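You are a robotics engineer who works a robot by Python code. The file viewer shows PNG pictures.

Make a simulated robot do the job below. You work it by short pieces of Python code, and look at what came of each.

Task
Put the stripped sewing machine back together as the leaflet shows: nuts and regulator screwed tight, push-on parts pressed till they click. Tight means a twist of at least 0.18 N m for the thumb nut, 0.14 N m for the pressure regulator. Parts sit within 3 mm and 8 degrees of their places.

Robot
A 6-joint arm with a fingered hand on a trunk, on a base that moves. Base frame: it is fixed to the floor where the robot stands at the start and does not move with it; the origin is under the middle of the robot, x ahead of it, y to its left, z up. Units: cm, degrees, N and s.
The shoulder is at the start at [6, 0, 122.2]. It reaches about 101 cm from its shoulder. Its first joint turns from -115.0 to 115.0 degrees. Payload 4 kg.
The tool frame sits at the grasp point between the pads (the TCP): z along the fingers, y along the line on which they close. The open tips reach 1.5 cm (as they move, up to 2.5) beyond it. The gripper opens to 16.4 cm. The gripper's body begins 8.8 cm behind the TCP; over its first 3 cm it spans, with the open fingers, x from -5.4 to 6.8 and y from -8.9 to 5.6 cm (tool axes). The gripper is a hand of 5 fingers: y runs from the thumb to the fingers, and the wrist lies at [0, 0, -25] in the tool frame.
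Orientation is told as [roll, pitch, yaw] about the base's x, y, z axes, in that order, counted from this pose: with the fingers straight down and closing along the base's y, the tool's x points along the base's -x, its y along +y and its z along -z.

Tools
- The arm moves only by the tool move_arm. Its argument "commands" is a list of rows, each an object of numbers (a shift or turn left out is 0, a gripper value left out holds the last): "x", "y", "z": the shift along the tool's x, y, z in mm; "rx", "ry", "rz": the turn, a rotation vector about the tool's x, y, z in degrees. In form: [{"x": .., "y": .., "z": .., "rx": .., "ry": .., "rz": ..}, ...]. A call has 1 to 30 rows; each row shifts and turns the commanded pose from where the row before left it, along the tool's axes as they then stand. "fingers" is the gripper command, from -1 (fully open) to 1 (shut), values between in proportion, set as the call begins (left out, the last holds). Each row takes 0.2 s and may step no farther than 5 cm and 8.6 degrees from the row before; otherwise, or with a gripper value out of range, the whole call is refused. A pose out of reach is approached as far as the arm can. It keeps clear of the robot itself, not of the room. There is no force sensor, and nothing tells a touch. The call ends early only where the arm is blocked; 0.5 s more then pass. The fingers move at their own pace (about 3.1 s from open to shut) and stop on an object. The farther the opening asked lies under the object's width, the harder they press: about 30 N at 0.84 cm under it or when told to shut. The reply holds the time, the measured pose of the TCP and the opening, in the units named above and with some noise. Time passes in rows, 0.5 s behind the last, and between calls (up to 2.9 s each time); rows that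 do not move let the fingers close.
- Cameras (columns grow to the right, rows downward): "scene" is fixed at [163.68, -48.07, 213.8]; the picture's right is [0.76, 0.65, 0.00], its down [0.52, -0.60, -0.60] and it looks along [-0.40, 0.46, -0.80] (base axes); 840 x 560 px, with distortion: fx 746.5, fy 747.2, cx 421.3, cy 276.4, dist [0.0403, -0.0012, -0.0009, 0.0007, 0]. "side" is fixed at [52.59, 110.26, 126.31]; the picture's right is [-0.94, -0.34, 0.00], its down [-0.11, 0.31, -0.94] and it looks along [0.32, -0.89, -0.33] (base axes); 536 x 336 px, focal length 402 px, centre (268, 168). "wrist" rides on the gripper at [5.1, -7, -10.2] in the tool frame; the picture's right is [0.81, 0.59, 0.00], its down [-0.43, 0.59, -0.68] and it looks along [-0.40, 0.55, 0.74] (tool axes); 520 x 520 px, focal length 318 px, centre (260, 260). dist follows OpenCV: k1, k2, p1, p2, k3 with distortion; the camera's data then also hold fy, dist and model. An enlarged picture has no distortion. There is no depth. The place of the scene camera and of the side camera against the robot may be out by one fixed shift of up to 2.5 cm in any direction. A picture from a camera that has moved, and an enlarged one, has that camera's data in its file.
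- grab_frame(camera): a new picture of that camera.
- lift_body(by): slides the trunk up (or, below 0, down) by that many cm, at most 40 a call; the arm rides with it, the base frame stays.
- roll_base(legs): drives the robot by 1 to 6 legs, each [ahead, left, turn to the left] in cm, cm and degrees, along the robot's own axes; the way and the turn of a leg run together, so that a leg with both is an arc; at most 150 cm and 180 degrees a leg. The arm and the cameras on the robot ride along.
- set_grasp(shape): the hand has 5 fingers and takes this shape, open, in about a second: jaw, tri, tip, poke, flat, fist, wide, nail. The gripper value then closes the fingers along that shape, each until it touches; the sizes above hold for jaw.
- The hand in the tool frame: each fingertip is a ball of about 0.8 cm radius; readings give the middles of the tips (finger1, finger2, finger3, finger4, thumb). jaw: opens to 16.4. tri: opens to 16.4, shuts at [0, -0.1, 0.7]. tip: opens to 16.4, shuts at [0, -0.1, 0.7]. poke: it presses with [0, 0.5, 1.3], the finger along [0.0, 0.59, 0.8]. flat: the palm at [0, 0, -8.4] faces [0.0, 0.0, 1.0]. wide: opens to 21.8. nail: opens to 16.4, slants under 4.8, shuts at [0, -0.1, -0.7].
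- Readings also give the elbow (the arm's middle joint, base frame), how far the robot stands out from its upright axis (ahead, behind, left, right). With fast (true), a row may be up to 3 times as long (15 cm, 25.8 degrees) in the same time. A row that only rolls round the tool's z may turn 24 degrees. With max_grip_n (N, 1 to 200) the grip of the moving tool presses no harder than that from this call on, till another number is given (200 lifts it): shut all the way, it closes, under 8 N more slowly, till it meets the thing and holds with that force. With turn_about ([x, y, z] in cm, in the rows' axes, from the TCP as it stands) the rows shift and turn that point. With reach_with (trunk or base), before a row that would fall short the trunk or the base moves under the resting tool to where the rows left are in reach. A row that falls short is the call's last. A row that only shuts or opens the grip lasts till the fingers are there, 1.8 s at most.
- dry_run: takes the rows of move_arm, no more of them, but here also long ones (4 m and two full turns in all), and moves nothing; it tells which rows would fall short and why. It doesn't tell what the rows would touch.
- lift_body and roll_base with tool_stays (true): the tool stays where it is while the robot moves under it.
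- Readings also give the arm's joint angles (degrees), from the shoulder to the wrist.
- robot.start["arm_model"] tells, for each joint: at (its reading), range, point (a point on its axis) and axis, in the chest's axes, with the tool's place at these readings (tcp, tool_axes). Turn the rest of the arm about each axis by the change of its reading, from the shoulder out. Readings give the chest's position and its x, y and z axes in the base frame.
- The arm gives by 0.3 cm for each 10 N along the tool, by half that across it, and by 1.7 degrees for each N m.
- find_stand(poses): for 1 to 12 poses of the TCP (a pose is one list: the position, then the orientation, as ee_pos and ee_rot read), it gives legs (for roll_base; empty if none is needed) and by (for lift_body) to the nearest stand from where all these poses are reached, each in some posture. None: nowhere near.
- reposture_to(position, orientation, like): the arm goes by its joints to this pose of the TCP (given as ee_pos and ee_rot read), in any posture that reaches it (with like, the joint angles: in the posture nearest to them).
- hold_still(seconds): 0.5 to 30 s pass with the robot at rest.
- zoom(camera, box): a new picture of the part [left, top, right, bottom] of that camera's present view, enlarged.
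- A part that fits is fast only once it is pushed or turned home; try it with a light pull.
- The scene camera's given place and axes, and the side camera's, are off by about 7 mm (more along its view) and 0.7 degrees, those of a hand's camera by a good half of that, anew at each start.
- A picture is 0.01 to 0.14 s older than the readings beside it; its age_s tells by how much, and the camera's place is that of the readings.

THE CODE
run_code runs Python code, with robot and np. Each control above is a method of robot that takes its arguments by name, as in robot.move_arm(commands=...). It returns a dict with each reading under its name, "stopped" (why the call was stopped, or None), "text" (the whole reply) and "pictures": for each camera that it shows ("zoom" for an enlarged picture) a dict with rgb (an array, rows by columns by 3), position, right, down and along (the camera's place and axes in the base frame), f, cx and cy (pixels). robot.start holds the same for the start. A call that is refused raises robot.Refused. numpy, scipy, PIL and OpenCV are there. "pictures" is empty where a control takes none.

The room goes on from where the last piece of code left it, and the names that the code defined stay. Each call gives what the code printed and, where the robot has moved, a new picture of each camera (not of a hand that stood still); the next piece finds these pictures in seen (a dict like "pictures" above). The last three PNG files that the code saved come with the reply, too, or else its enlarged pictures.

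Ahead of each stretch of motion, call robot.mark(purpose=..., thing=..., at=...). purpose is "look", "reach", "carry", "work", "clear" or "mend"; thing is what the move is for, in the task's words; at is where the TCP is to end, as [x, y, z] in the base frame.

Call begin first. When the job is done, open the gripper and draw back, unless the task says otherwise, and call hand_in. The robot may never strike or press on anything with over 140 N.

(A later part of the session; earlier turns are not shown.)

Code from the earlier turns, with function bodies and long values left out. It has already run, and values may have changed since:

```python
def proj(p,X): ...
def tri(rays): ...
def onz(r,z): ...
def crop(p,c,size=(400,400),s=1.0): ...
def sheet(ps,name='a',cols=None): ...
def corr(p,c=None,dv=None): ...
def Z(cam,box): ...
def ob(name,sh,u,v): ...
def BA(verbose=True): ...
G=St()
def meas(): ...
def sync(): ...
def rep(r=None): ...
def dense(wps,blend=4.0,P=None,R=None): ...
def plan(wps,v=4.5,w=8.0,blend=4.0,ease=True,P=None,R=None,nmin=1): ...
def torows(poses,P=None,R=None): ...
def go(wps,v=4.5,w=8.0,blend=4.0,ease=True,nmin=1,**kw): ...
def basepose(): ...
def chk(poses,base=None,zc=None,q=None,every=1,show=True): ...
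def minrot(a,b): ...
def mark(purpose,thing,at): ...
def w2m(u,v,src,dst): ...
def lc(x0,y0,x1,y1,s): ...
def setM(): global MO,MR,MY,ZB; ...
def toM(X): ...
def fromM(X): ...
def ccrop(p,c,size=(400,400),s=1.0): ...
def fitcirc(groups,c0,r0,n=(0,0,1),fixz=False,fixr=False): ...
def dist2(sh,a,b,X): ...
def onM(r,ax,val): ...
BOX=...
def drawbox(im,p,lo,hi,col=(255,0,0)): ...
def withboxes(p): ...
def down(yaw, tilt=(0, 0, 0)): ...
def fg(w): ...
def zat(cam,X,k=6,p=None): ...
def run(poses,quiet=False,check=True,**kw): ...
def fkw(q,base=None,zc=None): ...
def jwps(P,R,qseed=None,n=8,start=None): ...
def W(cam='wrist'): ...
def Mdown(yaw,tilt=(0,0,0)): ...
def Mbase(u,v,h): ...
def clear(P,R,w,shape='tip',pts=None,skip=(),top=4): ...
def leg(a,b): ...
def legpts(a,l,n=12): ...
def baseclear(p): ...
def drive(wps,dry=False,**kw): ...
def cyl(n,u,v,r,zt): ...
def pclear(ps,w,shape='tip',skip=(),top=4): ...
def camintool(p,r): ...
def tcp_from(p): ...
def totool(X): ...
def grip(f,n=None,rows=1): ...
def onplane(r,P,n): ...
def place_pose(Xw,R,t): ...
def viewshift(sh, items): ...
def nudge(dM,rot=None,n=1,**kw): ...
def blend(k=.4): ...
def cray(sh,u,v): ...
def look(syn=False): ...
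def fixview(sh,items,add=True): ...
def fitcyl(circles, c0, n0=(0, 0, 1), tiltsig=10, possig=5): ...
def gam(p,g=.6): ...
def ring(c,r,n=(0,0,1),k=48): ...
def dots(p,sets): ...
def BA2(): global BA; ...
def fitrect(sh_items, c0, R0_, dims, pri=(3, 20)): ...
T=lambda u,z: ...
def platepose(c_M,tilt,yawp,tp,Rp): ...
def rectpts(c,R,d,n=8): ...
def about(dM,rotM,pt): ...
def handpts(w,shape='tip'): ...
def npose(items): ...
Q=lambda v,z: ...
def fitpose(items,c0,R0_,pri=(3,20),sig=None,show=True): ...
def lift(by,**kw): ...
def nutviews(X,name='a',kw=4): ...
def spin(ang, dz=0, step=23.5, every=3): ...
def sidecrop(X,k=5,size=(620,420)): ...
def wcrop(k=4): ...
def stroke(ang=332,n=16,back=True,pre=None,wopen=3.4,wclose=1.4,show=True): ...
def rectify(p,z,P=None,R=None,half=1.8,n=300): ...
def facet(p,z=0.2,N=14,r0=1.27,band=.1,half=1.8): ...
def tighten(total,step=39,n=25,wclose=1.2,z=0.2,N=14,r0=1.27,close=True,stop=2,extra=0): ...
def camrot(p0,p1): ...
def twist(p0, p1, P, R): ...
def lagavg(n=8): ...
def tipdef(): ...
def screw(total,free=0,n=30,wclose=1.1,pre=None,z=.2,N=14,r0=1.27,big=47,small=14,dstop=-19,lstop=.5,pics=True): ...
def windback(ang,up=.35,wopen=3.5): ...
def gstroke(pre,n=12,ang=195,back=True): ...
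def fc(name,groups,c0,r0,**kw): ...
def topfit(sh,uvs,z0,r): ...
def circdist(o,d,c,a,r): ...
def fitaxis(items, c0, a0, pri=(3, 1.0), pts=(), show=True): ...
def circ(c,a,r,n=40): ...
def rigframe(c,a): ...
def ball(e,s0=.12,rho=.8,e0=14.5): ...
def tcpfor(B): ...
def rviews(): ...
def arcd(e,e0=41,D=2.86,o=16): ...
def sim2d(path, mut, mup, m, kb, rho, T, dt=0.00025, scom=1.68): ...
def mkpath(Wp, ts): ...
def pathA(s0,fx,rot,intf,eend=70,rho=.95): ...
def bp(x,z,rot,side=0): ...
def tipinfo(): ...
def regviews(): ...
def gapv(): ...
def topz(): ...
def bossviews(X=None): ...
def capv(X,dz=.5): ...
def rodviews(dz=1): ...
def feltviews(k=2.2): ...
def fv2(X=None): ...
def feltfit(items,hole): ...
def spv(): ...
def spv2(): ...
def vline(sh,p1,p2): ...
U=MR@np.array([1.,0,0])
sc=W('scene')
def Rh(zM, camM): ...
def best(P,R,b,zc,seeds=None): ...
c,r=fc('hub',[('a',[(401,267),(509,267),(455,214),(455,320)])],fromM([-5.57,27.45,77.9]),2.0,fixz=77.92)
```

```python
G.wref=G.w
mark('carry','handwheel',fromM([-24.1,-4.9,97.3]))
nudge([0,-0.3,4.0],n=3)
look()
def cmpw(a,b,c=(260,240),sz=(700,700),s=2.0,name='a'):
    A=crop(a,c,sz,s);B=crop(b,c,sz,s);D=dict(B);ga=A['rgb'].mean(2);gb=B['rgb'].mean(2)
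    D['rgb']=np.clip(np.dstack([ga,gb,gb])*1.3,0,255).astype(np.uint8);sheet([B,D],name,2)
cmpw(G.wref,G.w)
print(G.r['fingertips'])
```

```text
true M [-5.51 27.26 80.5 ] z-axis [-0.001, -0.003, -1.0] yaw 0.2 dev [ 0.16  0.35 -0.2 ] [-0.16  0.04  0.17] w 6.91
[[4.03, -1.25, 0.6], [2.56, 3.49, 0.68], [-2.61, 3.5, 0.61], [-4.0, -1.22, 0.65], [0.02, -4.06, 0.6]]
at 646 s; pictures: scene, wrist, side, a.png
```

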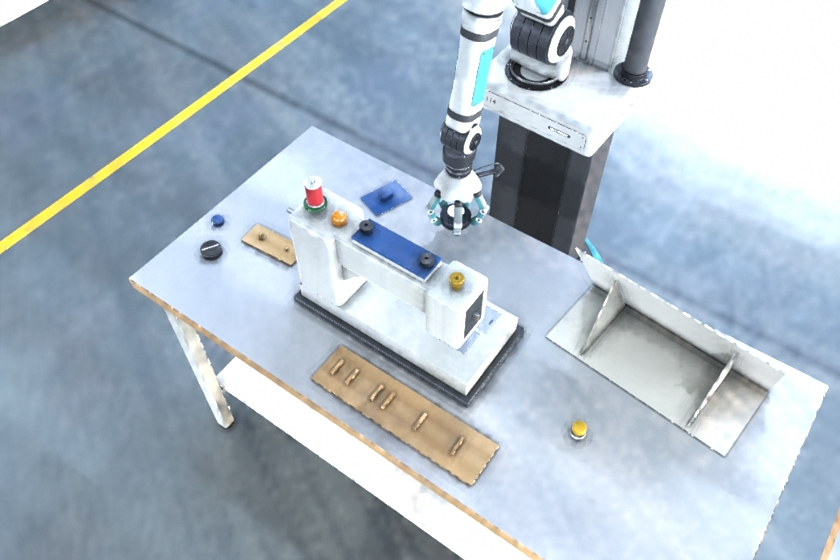

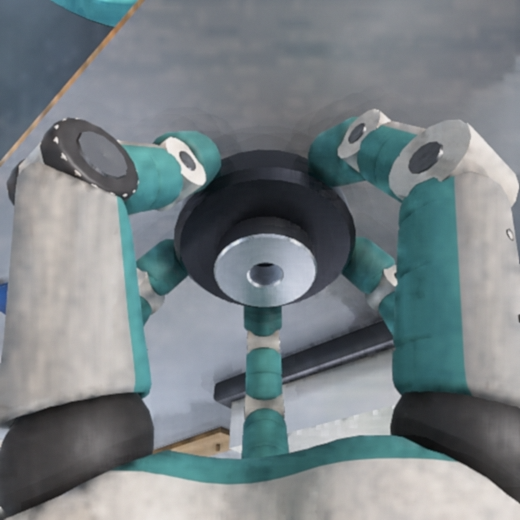

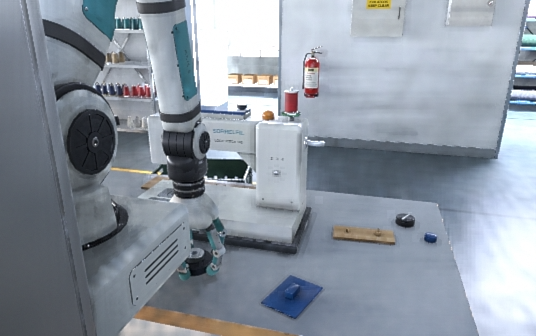

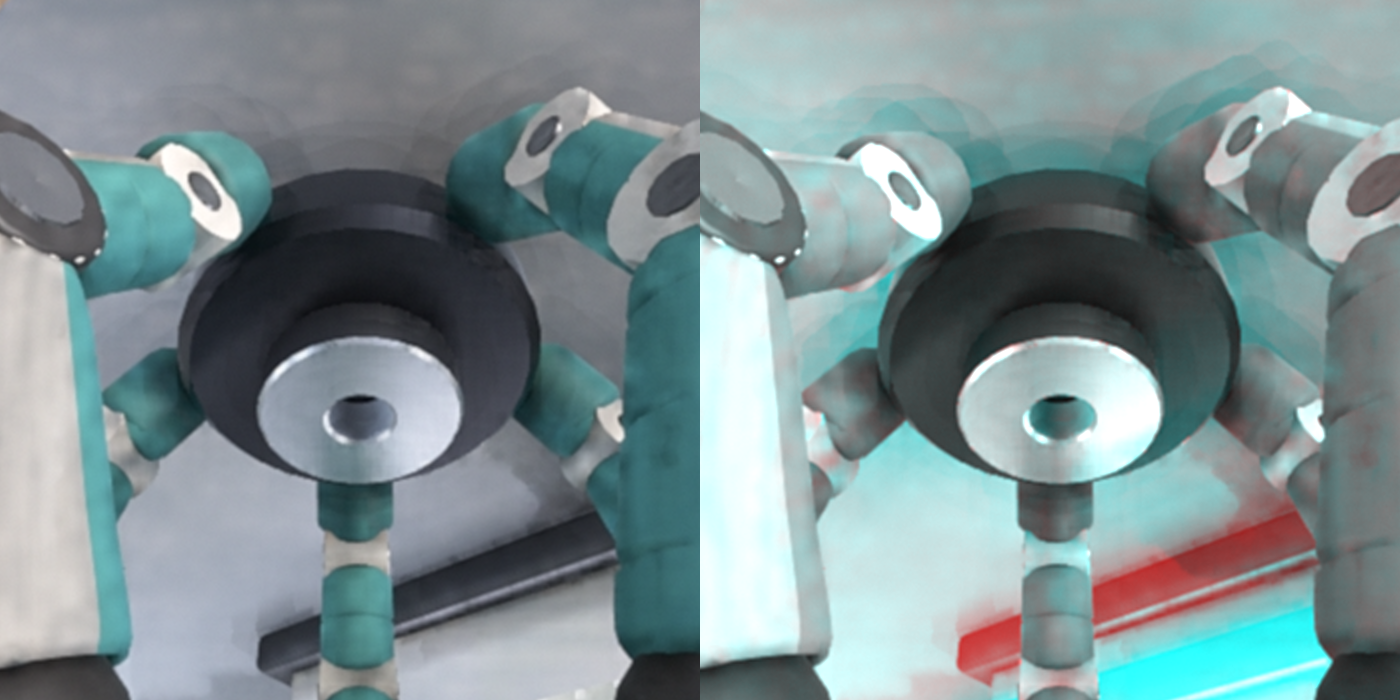

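```python
print(proj(corr(sc),[52.59,110.26,126.31]),proj(corr(sc),[52.59,110.26,0]))
BOX.pop('wheel',None)
b=Mbase(-85.8,53.6,-36)
print(baseclear(b))
for u in(-23.9,-30,-36): print(u,best(fromM([u,-4.9,97.3]),Rh([1,0,0],[0,0,1]),b,114))
print(' cap',best(fromM([-54.42,-4.18,76.5]),Mdown(-54),b,114))
print(' dial',best(fromM([-48.8,-11.97,76.5]),Mdown(6.7),b,114))
for v in(2.5,6,9): print(' dpeg',best(fromM([-16.16,v,90.75]),Rh([0,-1,0],[0,0,1]),b,114))
drive([Mbase(-54,70.3,-90),b],dry=True)
```

```text
[ 499.21 -129.9 ] [471.9  218.36]
6.421633494514989
-23.9 [[24.0, 66.0, 0.0, 72.0, 114.0, 70.0, 2.0]]
-30 [[29.0, 62.0, 0.0, 80.0, 111.0, 75.0, -1.0]]
-36 [[34.0, 60.0, 0.0, 86.0, 107.0, 79.0, -3.0]]
 cap [[28.0, 57.0, 0.0, 84.0, -0.0, 40.0, 80.0]]
 dial [[27.0, 71.0, 0.0, 54.0, -0.0, 55.0, 21.0]]
 dpeg [[-17.0, 84.0, 0.0, 47.0, -103.0, 76.0, -84.0], [-17.0, 84.0, 0.0, 47.0, 77.0, -76.0, 96.0]]
 dpeg [[-20.0, 81.0, 0.0, 52.0, -101.0, 78.0, -82.0], [-20.0, 81.0, 0.0, 52.0, 79.0, -78.0, 98.0]]
 dpeg [[-22.0, 80.0, 0.0, 55.0, -100.0, 80.0, -80.0], [-22.0, 80.0, 0.0, 55.0, 80.0, -80.0, 100.0]]
[-6.01, -49.91, 1.71] clear 3.2
[0.46, -37.28, 54.0] clear 6.3
at 646 s; pictures: none, as the robot has not moved
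```

```python
ps=plan([(fromM([-5.8,25,85]),Mdown(0)),(fromM([-6,21.5,92]),Mdown(0))],v=3.4)
pclear(ps,7,'jaw')
run(ps)
b=Mbase(-84.2,55.8,-40)
drive([Mbase(-54,70.3,-90),b])
look();cmpw(G.wref,G.w)
print(G.r['text'])
```

```text
6 rows, ikerr 0.00 q end [  1.  10.   0. 135.  -0.  34.  -2.] min [  1.  10.   0. 135.  -0.  15.  -2.] max [  1.  23.   0. 142.  -0.  34.  -2.] [(5.8, 'table', 'f1', 0), (5.8, 'table', 'f2', 0), (5.8, 'table', 'f3', 0), (5.8, 'table', 'f4', 0)]
t 648.1 pos [91.73 43.21 92.06] rot [0.2, -0.3, -174.7] w 6.91 err [0.4  0.53 0.06] [-0.23  0.28  0.1 ] q [0.2, 9.2, 0.0, 136.4, -0.1, 34.1, -2.0] stop None
[-5.99, -49.91, 1.71] clear 3.3
[0.39, -34.59, 50.0] clear 6.3
base M [-85.4   55.38] -40.6 tcp M [-53.85  28.1   91.93] None 653.4
  true M [-53.98  28.1   91.86] z-axis [0.003, -0.003, -1.0] yaw 51.2 dev [-0.12  0.   -0.07] [0.12 0.01 0.1 ] w 6.92
time: 653.4
ee_pos: [43.07, 44.91, 91.93]
ee_rot: [0.3, -0.1, -123.7]
width: 6.92
shape: jaw
fingertips: [[4.05, -1.3, 0.64], [2.63, 3.53, 0.69], [-2.62, 3.47, 0.56], [-4.03, -1.19, 0.66], [0.02, -4.06, 0.6]]
joint angles: [0.2, 9.3, 0.0, 136.4, -0.1, 34.0, -2.0]
elbow: [21.64, 59.96, 148.53]
trunk travel left (down, up): [-66.9, 32.1]
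robot x, y, heading: [8.92, 69.18, -35.2]
stands out: [48.9, 31.6, 31.4, 31.9]
chest position: [9.18, 69.22, 114.13]
chest axes: [[0.8153, -0.579, -0.0011], [0.579, 0.8153, -0.0012], [0.0016, 0.0003, 1.0]]
at 653 s; pictures: scene, wrist, side, a.png
```

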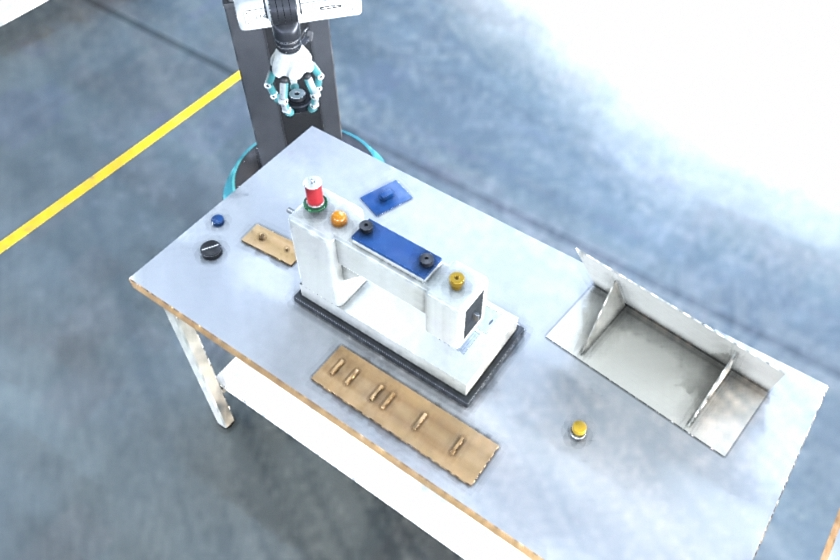

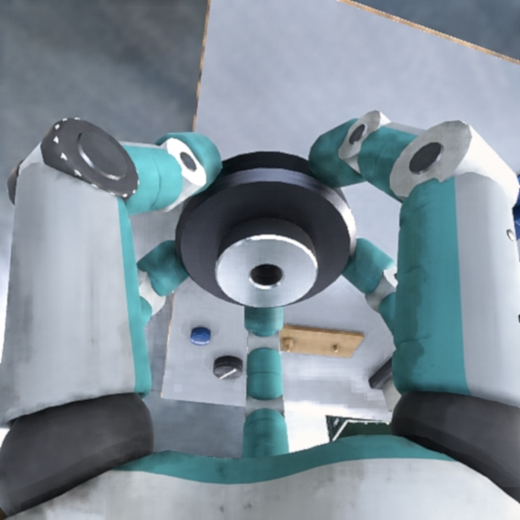

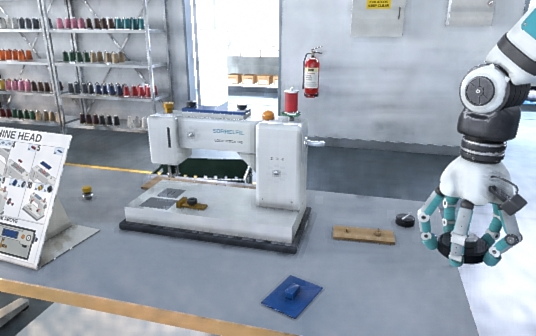

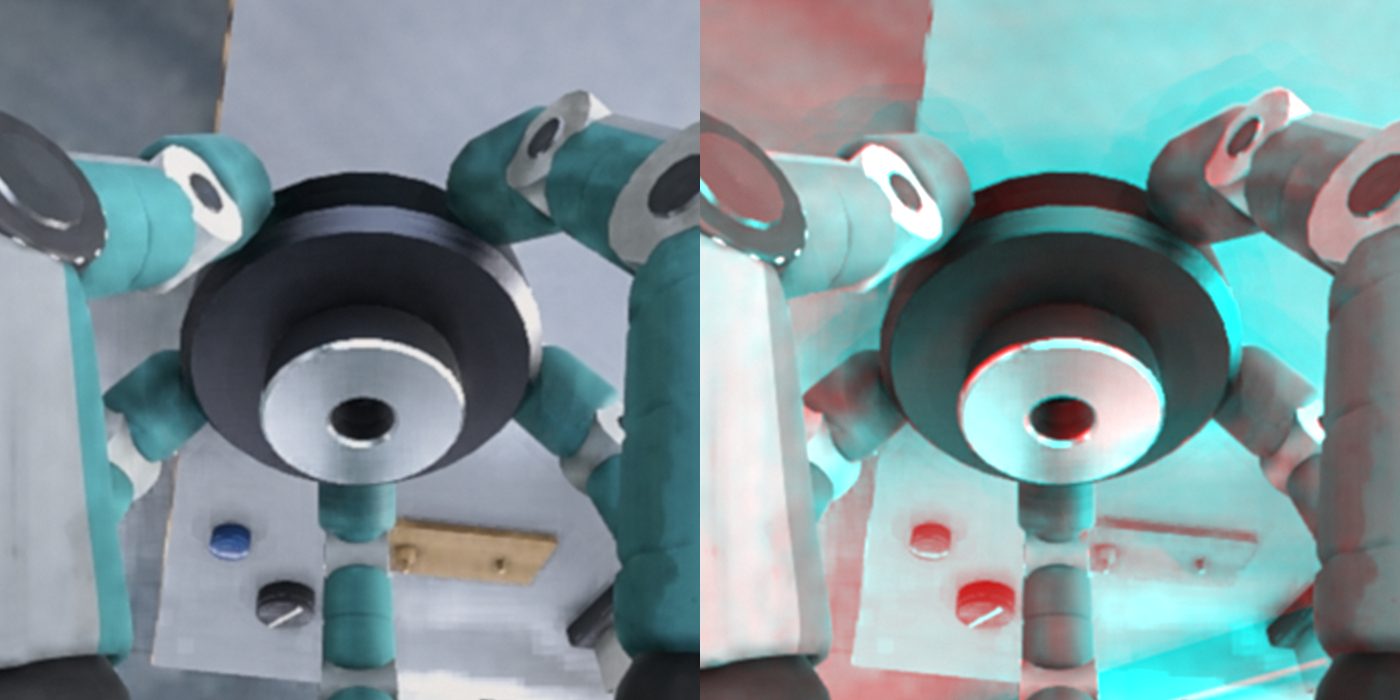

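```python
G.sideFree=[zat('side',fromM(x),6) for x in([6.96,0,98.3],[-16.16,1,90.75],[44.18,-3.6,77],[-25.8,26.35,76],[-51.5,-8,76],[-25,-4.8,97.3])]
sheet(G.sideFree,'a',3)
RS=Rh([1,0,0],[0,0,1])
Pp=fromM([-34,-4.9,94.6])
w=jwps(Pp,RS,qseed=[30,62,0,80,110,75,0],n=8)
for p,r in w: print(toM(p),(r[:,2]@MR).round(2))
ps=plan(w,v=3.6,w=7.5)
pclear(ps,7,'jaw',top=6)
```

```text
[-51.17  27.56  90.91] [ 0.05  0.16 -0.99]
[-47.56  26.52  90.21] [ 0.16  0.3  -0.94]
[-43.36  24.49  89.95] [ 0.31  0.4  -0.86]
[-39.09  21.12  90.19] [ 0.5   0.45 -0.74]
[-35.38  16.26  90.91] [ 0.69  0.43 -0.59]
[-32.92  10.02  92.01] [ 0.85  0.34 -0.41]
[-32.32   2.77  93.31] [ 0.96  0.19 -0.21]
[-34.   -4.9  94.6] [1. 0. 0.]
20 rows, ikerr 0.00 q end [ 28.  66.   0.  79. 108.  78.  -2.] min [ 1. 12.  0. 79.  3. 35. -3.] max [ 28.  66.   0. 134. 108.  78.  -2.] [(4.03, 'shaft', 'f1', 17), (5.55, 'shaft', 'thumb', 19), (5.7, 'shaft', 'f2', 17), (6.96, 'shaft', 'f4', 19), (7.77, 'pillar', 'f1', 15), (8.07, 'shaft', 'f3', 19)]
at 653 s; pictures: a.png
```

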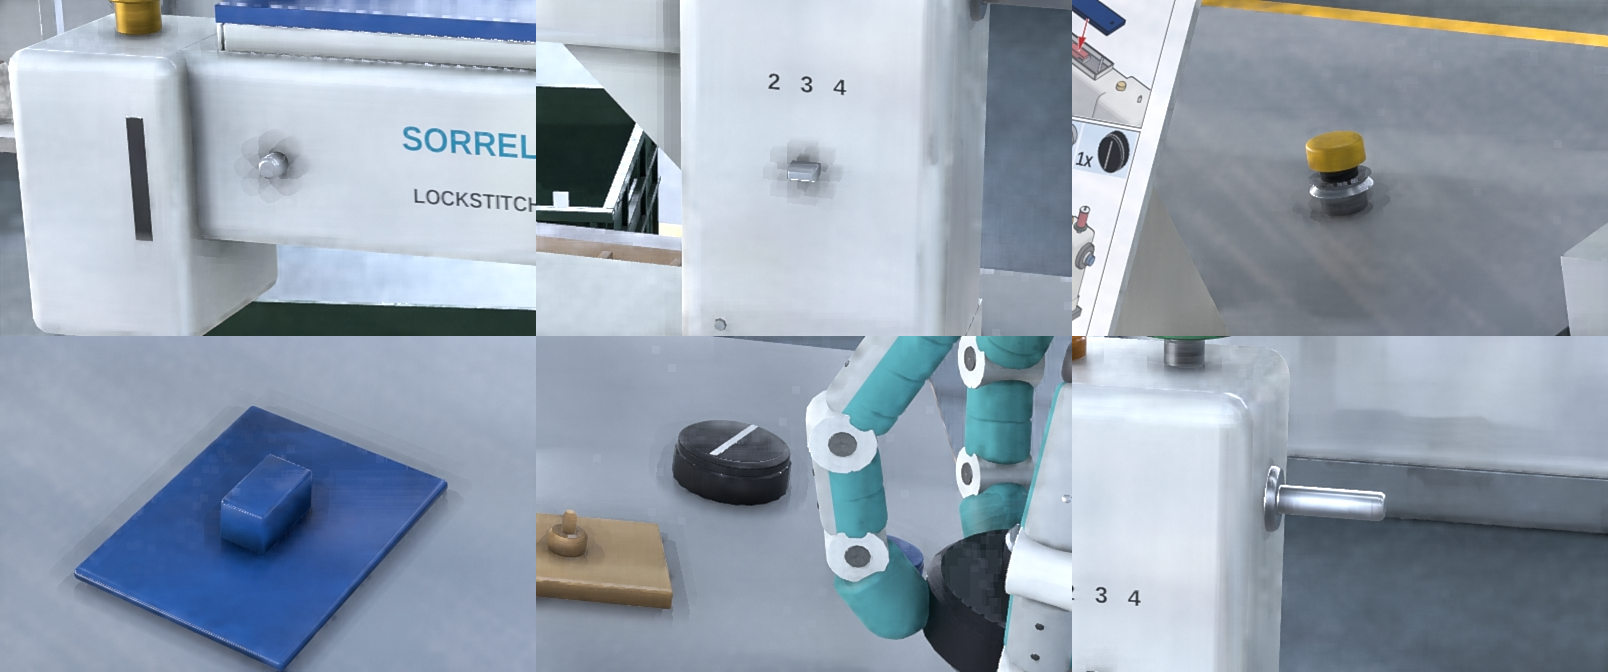

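```python
run(ps)
look()
G.wS=G.w
sheet([crop(G.w,(260,200),(900,900),2.6)],'a')
sheet([zat('scene',fromM([-30,-4.9,96]),6),zat('side',fromM([-29,-4.9,96]),6)],'b',2)
cmpw(G.wref,G.w,name='c')
print(G.r['fingertips'])
```

```text
t 658.4 pos [66.01 13.94 94.42] rot [-90.0, 35.8, 95.3] w 6.89 err [ 0.18  0.09 -0.18] [0.27 0.03 0.1 ] q [28.0, 65.3, 0.0, 79.2, 107.7, 77.8, -2.3] stop None
  true M [-33.88  -4.84  94.49] z-axis [1.0, 0.002, -0.001] yaw -89.9 dev [ 0.12  0.06 -0.11] [0.18 0.03 0.1 ] w 6.89
[[4.05, -1.3, 0.64], [2.48, 3.66, 0.68], [-2.69, 3.55, 0.77], [-4.03, -1.19, 0.66], [0.01, -4.08, 0.52]]
at 658 s; pictures: scene, wrist, side, a.png, b.png, c.png
```

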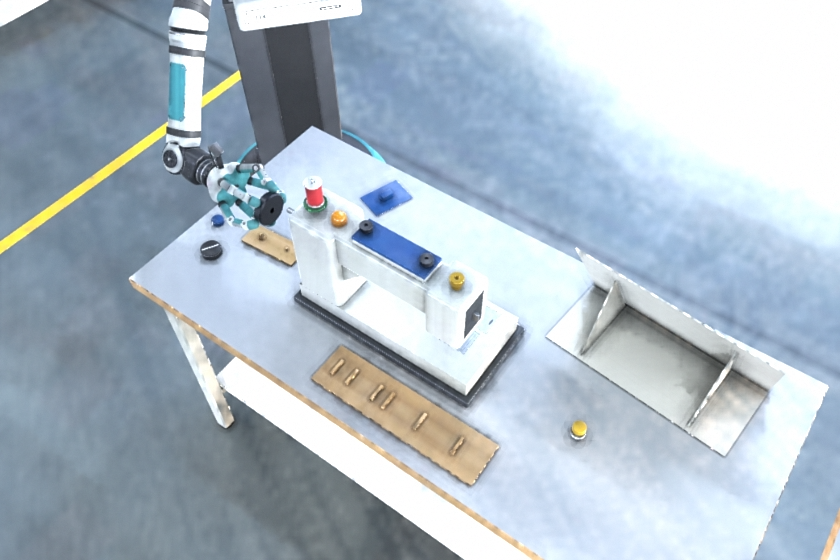

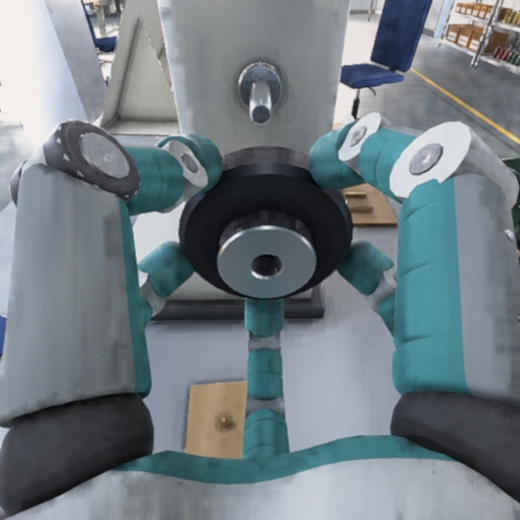

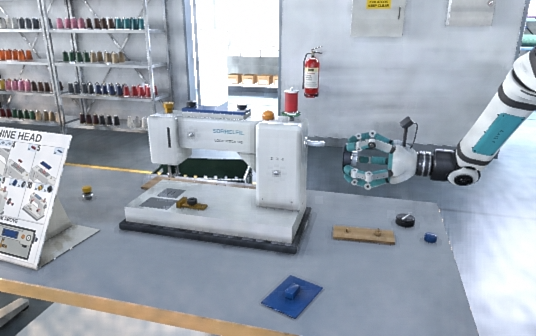

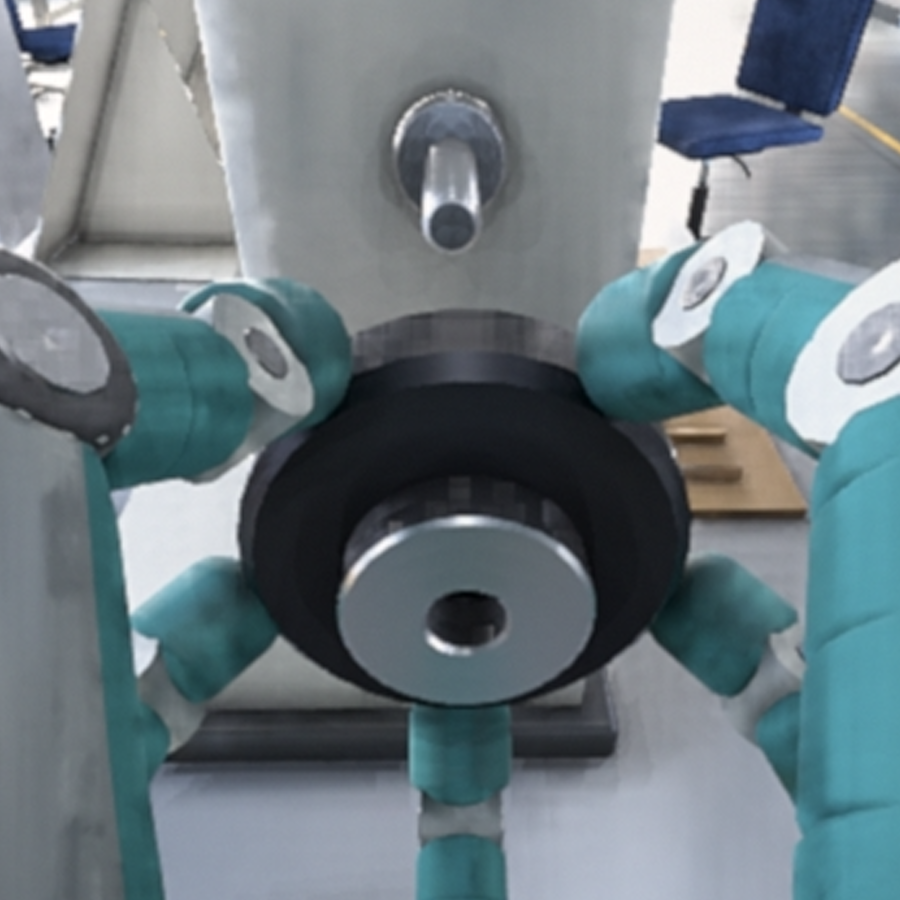

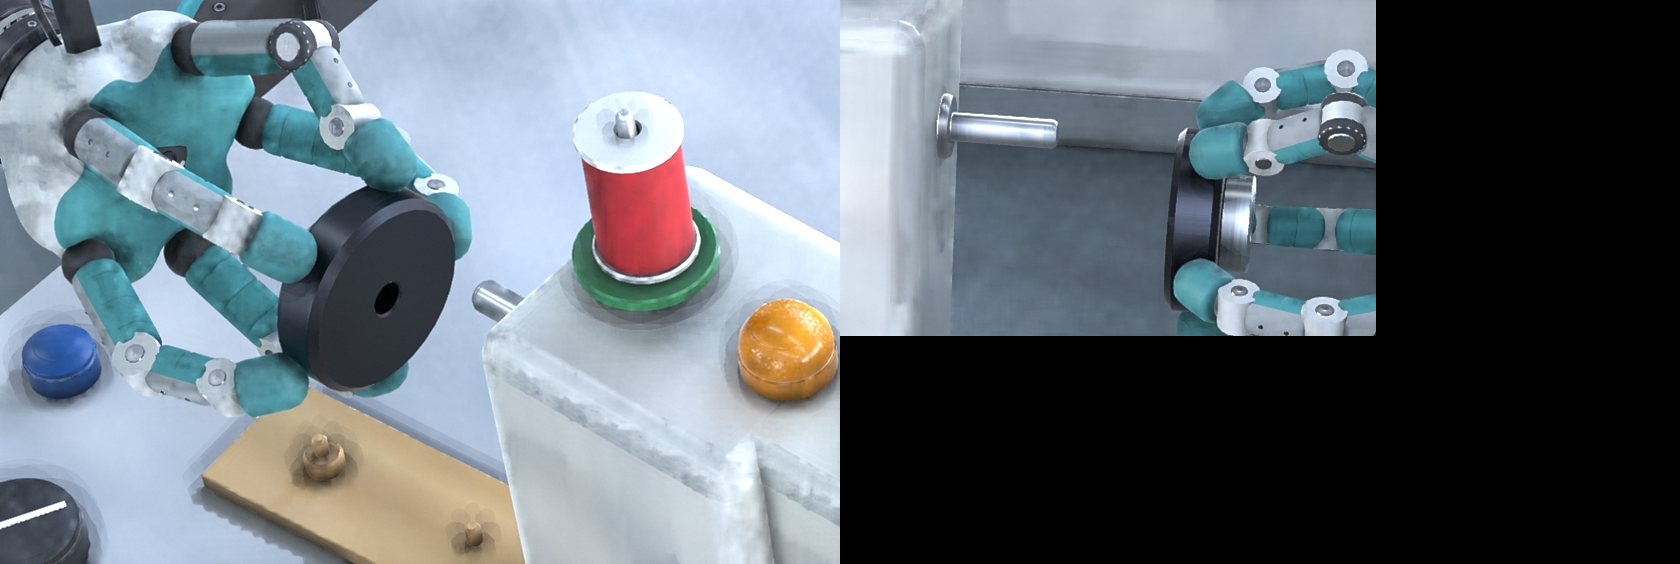

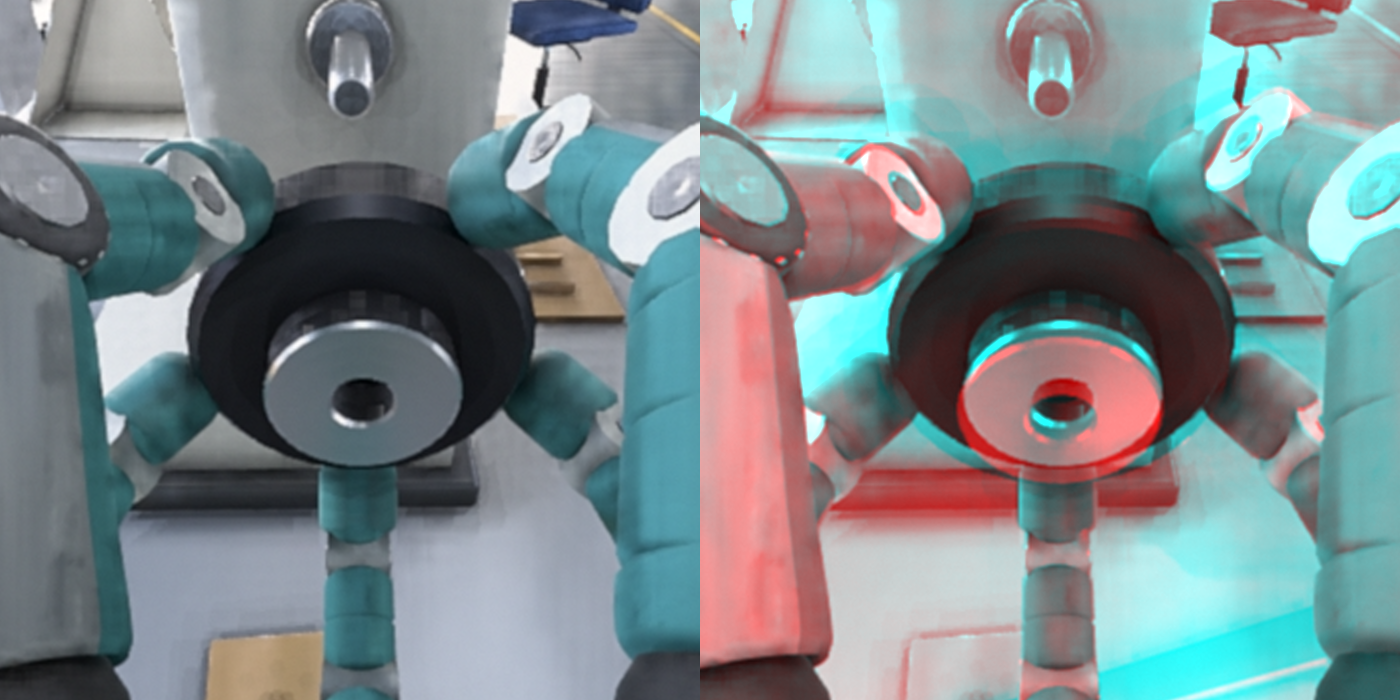

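```python
zs=zat('scene',fromM([-29.5,-4.9,95.8]),6);zd=zat('side',fromM([-29.5,-4.9,95.6]),6)
zw=Z('wrist',[140,50,390,300])
print(zs['rgb'].shape,zd['rgb'].shape,zw['rgb'].shape)
sheet([crop(zs,fromM([-30.2,-4.9,95.3]),(1100,900),3.5)],'a')
sheet([crop(zd,fromM([-29.5,-4.9,95.4]),(1300,900),3.2)],'b')
sheet([crop(zw,(zw['rgb'].shape[1]/2,zw['rgb'].shape[0]/2+15),(1100,1100),1100/zw['rgb'].shape[0])],'c')
```

```text
(564, 840, 3) (336, 536, 3) (520, 520, 3)
at 658 s; pictures: a.png, b.png, c.png
```

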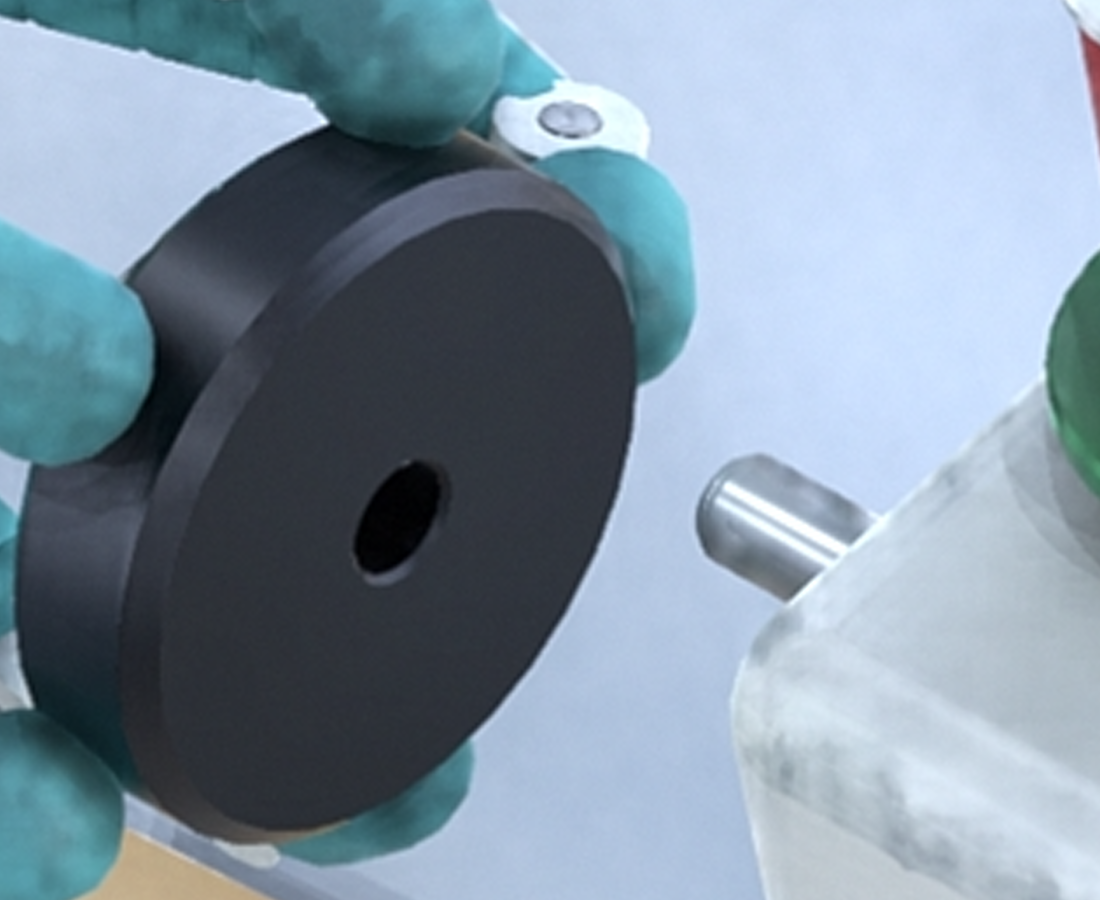

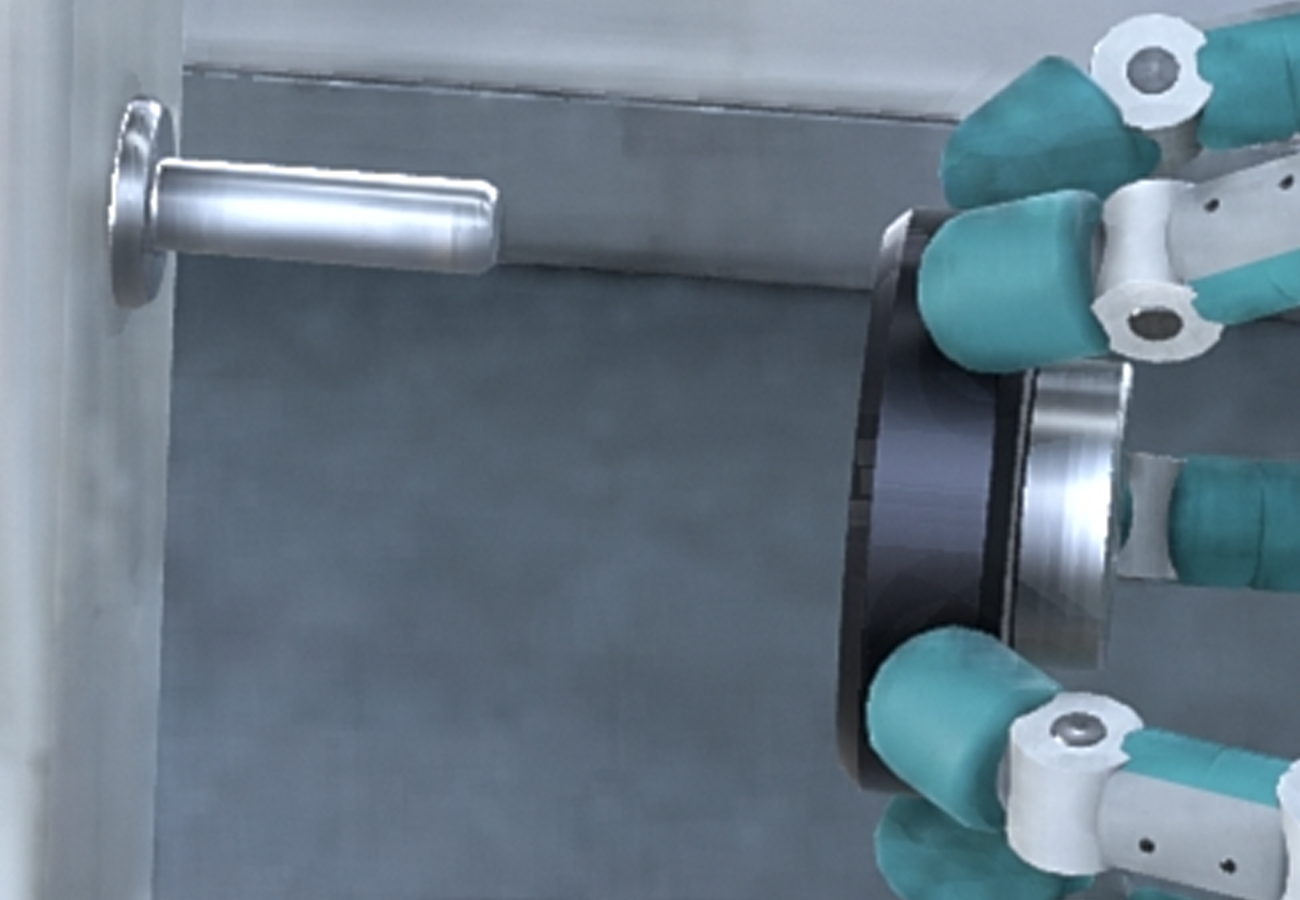

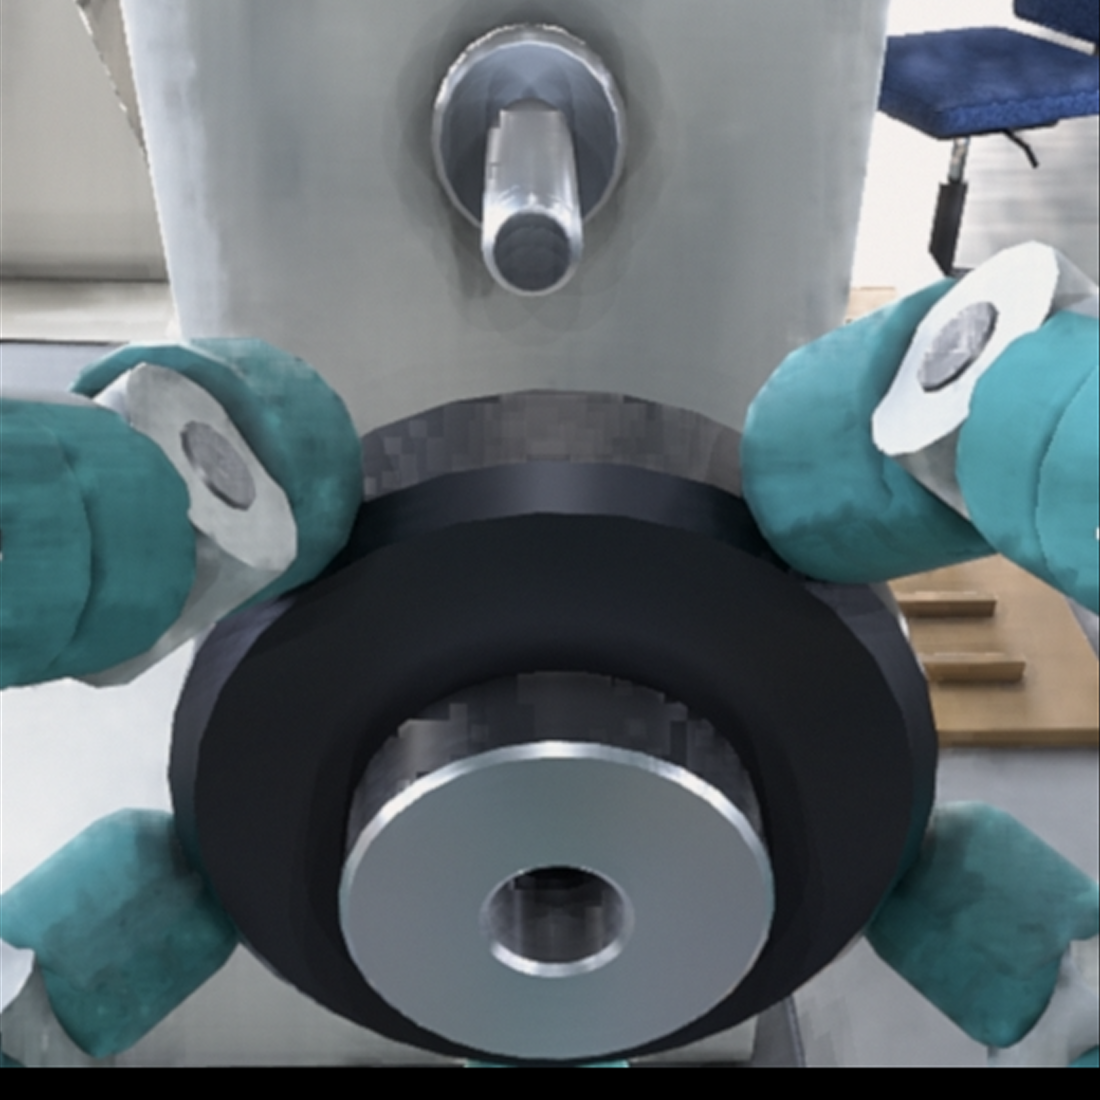

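```python
A_=[('a',[(500,209),(570,225),(163,640),(175,540),(210,440),(280,337),(400,247),(200,795),(270,830)],0,3.45),
    ('a',[(480,170),(400,195),(300,275),(225,360),(160,470),(122,610),(135,760)],-.36,3.81)]
B_=[('b',[(882,400),(872,500),(866,620),(915,209),(862,789)],-.36,3.81),('b',[(995,400),(987,500),(980,620)],-1.75,3.81),('b',[(860,380),(846,520),(837,720)],0,3.45)]
C_=[('c',[(339,905),(775,905),(557,741)],-3.13,2.0),('c',[(555,390),(430,410),(690,412)],-.36,3.81),('c',[(555,461),(430,480),(690,485),(168,770),(938,760)],-1.75,3.81),('c',[(555,512),(197,780),(913,780)],-2.11,3.45)]
c0=fromM([-31.8,-4.9,94.5])
for nm,it,pt in[('ab',A_+B_,[('a',(401,522),0)]),('bc',B_+C_,[]),('c',C_,[]),('abc',A_+B_+C_,[('a',(401,522),0)])]:
    print(nm);c,a=fitaxis(it,c0,U,pts=pt)
print('tool',G.aR.T@(c-G.aP))
rs_=cray('b',497,227);rw=cray('c',531,250)
print('shaft end side+wrist',[toM(x) if np.size(x)==3 else x for x in np.atleast_2d(tri([rs_,rw])[0])] if isinstance(tri([rs_,rw]),tuple) else toM(tri([rs_,rw])))
for uv in[(180,207),(470,226),(497,227)]: print('side axis',toM(onM(cray('b',*uv),1,-4.8)))
print('wrist end',toM(onM(rw,0,-26.75)),'collar',toM(onM(cray('c',530,135),0,-22.4)))
for uv in[(742,512),(790,540),(830,560)]: print('scene axis',toM(onz(cray('a',*uv),97.3)))
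print('scene edges',[toM(onz(cray('a',*uv),97.3)) for uv in[(775,458),(870,511),(722,565),(785,601)]])
```

```text
ab
  axis c [-31.76  -5.03  94.1 ] dir [1.0, -0.008, -0.001] azim -0.4 elev -0.1 res 0.159
bc
  axis c [-31.69  -4.92  94.24] dir [1.0, 0.015, -0.01] azim 0.9 elev -0.6 res 0.127
c
  axis c [-31.65  -4.95  94.23] dir [1.0, 0.004, -0.01] azim 0.3 elev -0.6 res 0.079
abc
  axis c [-31.75  -5.    94.2 ] dir [1.0, -0.006, -0.024] azim -0.3 elev -1.4 res 0.186
tool [-0.03  0.33  2.13]
shaft end side+wrist [array([-26.83,  -4.77,  97.45])]
side axis [-123.88  -15.44   97.3 ]
side axis [-127.65  -15.1    97.34]
side axis [-128.    -15.07   97.35]
wrist end [-127.89  -15.07   97.53] collar [-123.56  -15.48   97.65]
scene axis [-26.7  -4.9  97.3]
scene axis [-26.06  -4.91  97.3 ]
scene axis [-25.56  -4.88  97.3 ]
scene edges [array([-26.92,  -4.16,  97.3 ]), array([-25.68,  -4.15,  97.3 ]), array([-26.39,  -5.55,  97.3 ]), array([-25.56,  -5.55,  97.3 ])]
at 658 s; pictures: none, as the robot has not moved
```

```python
for uv in[(180,207),(470,226),(497,227)]: print('side shaft',onM(cray('b',*uv),1,-4.85))
for uv in[(902,500),(1068,515)]: print('side wheel',onM(cray('b',*uv),1,-4.97))
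print('wrist end',onM(rw,0,-26.8),'collar',onM(cray('c',530,135),0,-22.4))
print('wrist hub',onM(cray('c',557,918),0,-34.9), onM(cray('c',557,918),2,94.2))
print('scene bore',onM(cray('a',401,522),0,-31.75),toM(onz(cray('a',401,522),94.2)))
print(toM(tri([cray('c',557,918),cray('b',1118,518)])[0]))
```

```text
side shaft [-22.71  -4.85  97.29]
side shaft [-26.5   -4.85  97.32]
side shaft [-26.85  -4.85  97.34]
side wheel [-32.23  -4.97  94.05]
side wheel [-34.33  -4.97  94.04]
wrist end [-26.8   -4.79  97.54] collar [-22.4   -4.8   97.65]
wrist hub [-34.9   -4.96  94.35] [-34.74  -4.97  94.2 ]
scene bore [-31.75  -5.09  94.17] [-31.73  -5.1   94.2 ]
[-34.88  -4.94  94.16]
at 658 s; pictures: none, as the robot has not moved
```

```python
P0=G.P.copy()
go([(P0+MR@np.array([2.2,0.17,3.0]),G.R),(P0+MR@np.array([4.3,0.17,3.27]),G.R)],v=2.0,blend=1.5)
look()
def shv(X=(-27.3,-4.85,97.3)):
    zs=zat('scene',fromM(X),6);zd=zat('side',fromM(X),6);zw=Z('wrist',[140,70,390,320])
    sheet([crop(zs,fromM(X),(1000,900),3.5)],'a')
    sheet([crop(zd,fromM(X),(1300,900),3.2)],'b')
    sheet([crop(zw,(260,260),(900,900),900/520)],'c')
shv()
print(G.r['fingertips'])
```

```text
t 659.9 pos [70.42 14.37 97.78] rot [-90.0, 35.8, 95.3] w 6.86 err [ 0.32 -0.04 -0.09] [0.27 0.03 0.1 ] q [24.3, 63.0, 0.0, 77.5, 109.8, 74.4, 0.9] stop None
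  true M [-29.62  -4.81  97.83] z-axis [1.0, 0.001, 0.001] yaw -90.0 dev [ 0.08 -0.08 -0.04] [ 0.35 -0.08  0.08] w 6.86
[[4.05, -1.3, 0.64], [2.47, 3.61, 0.67], [-2.61, 3.68, 0.72], [-4.02, -1.15, 0.59], [0.01, -4.08, 0.52]]
at 660 s; pictures: scene, wrist, side, a.png, b.png, c.png
```

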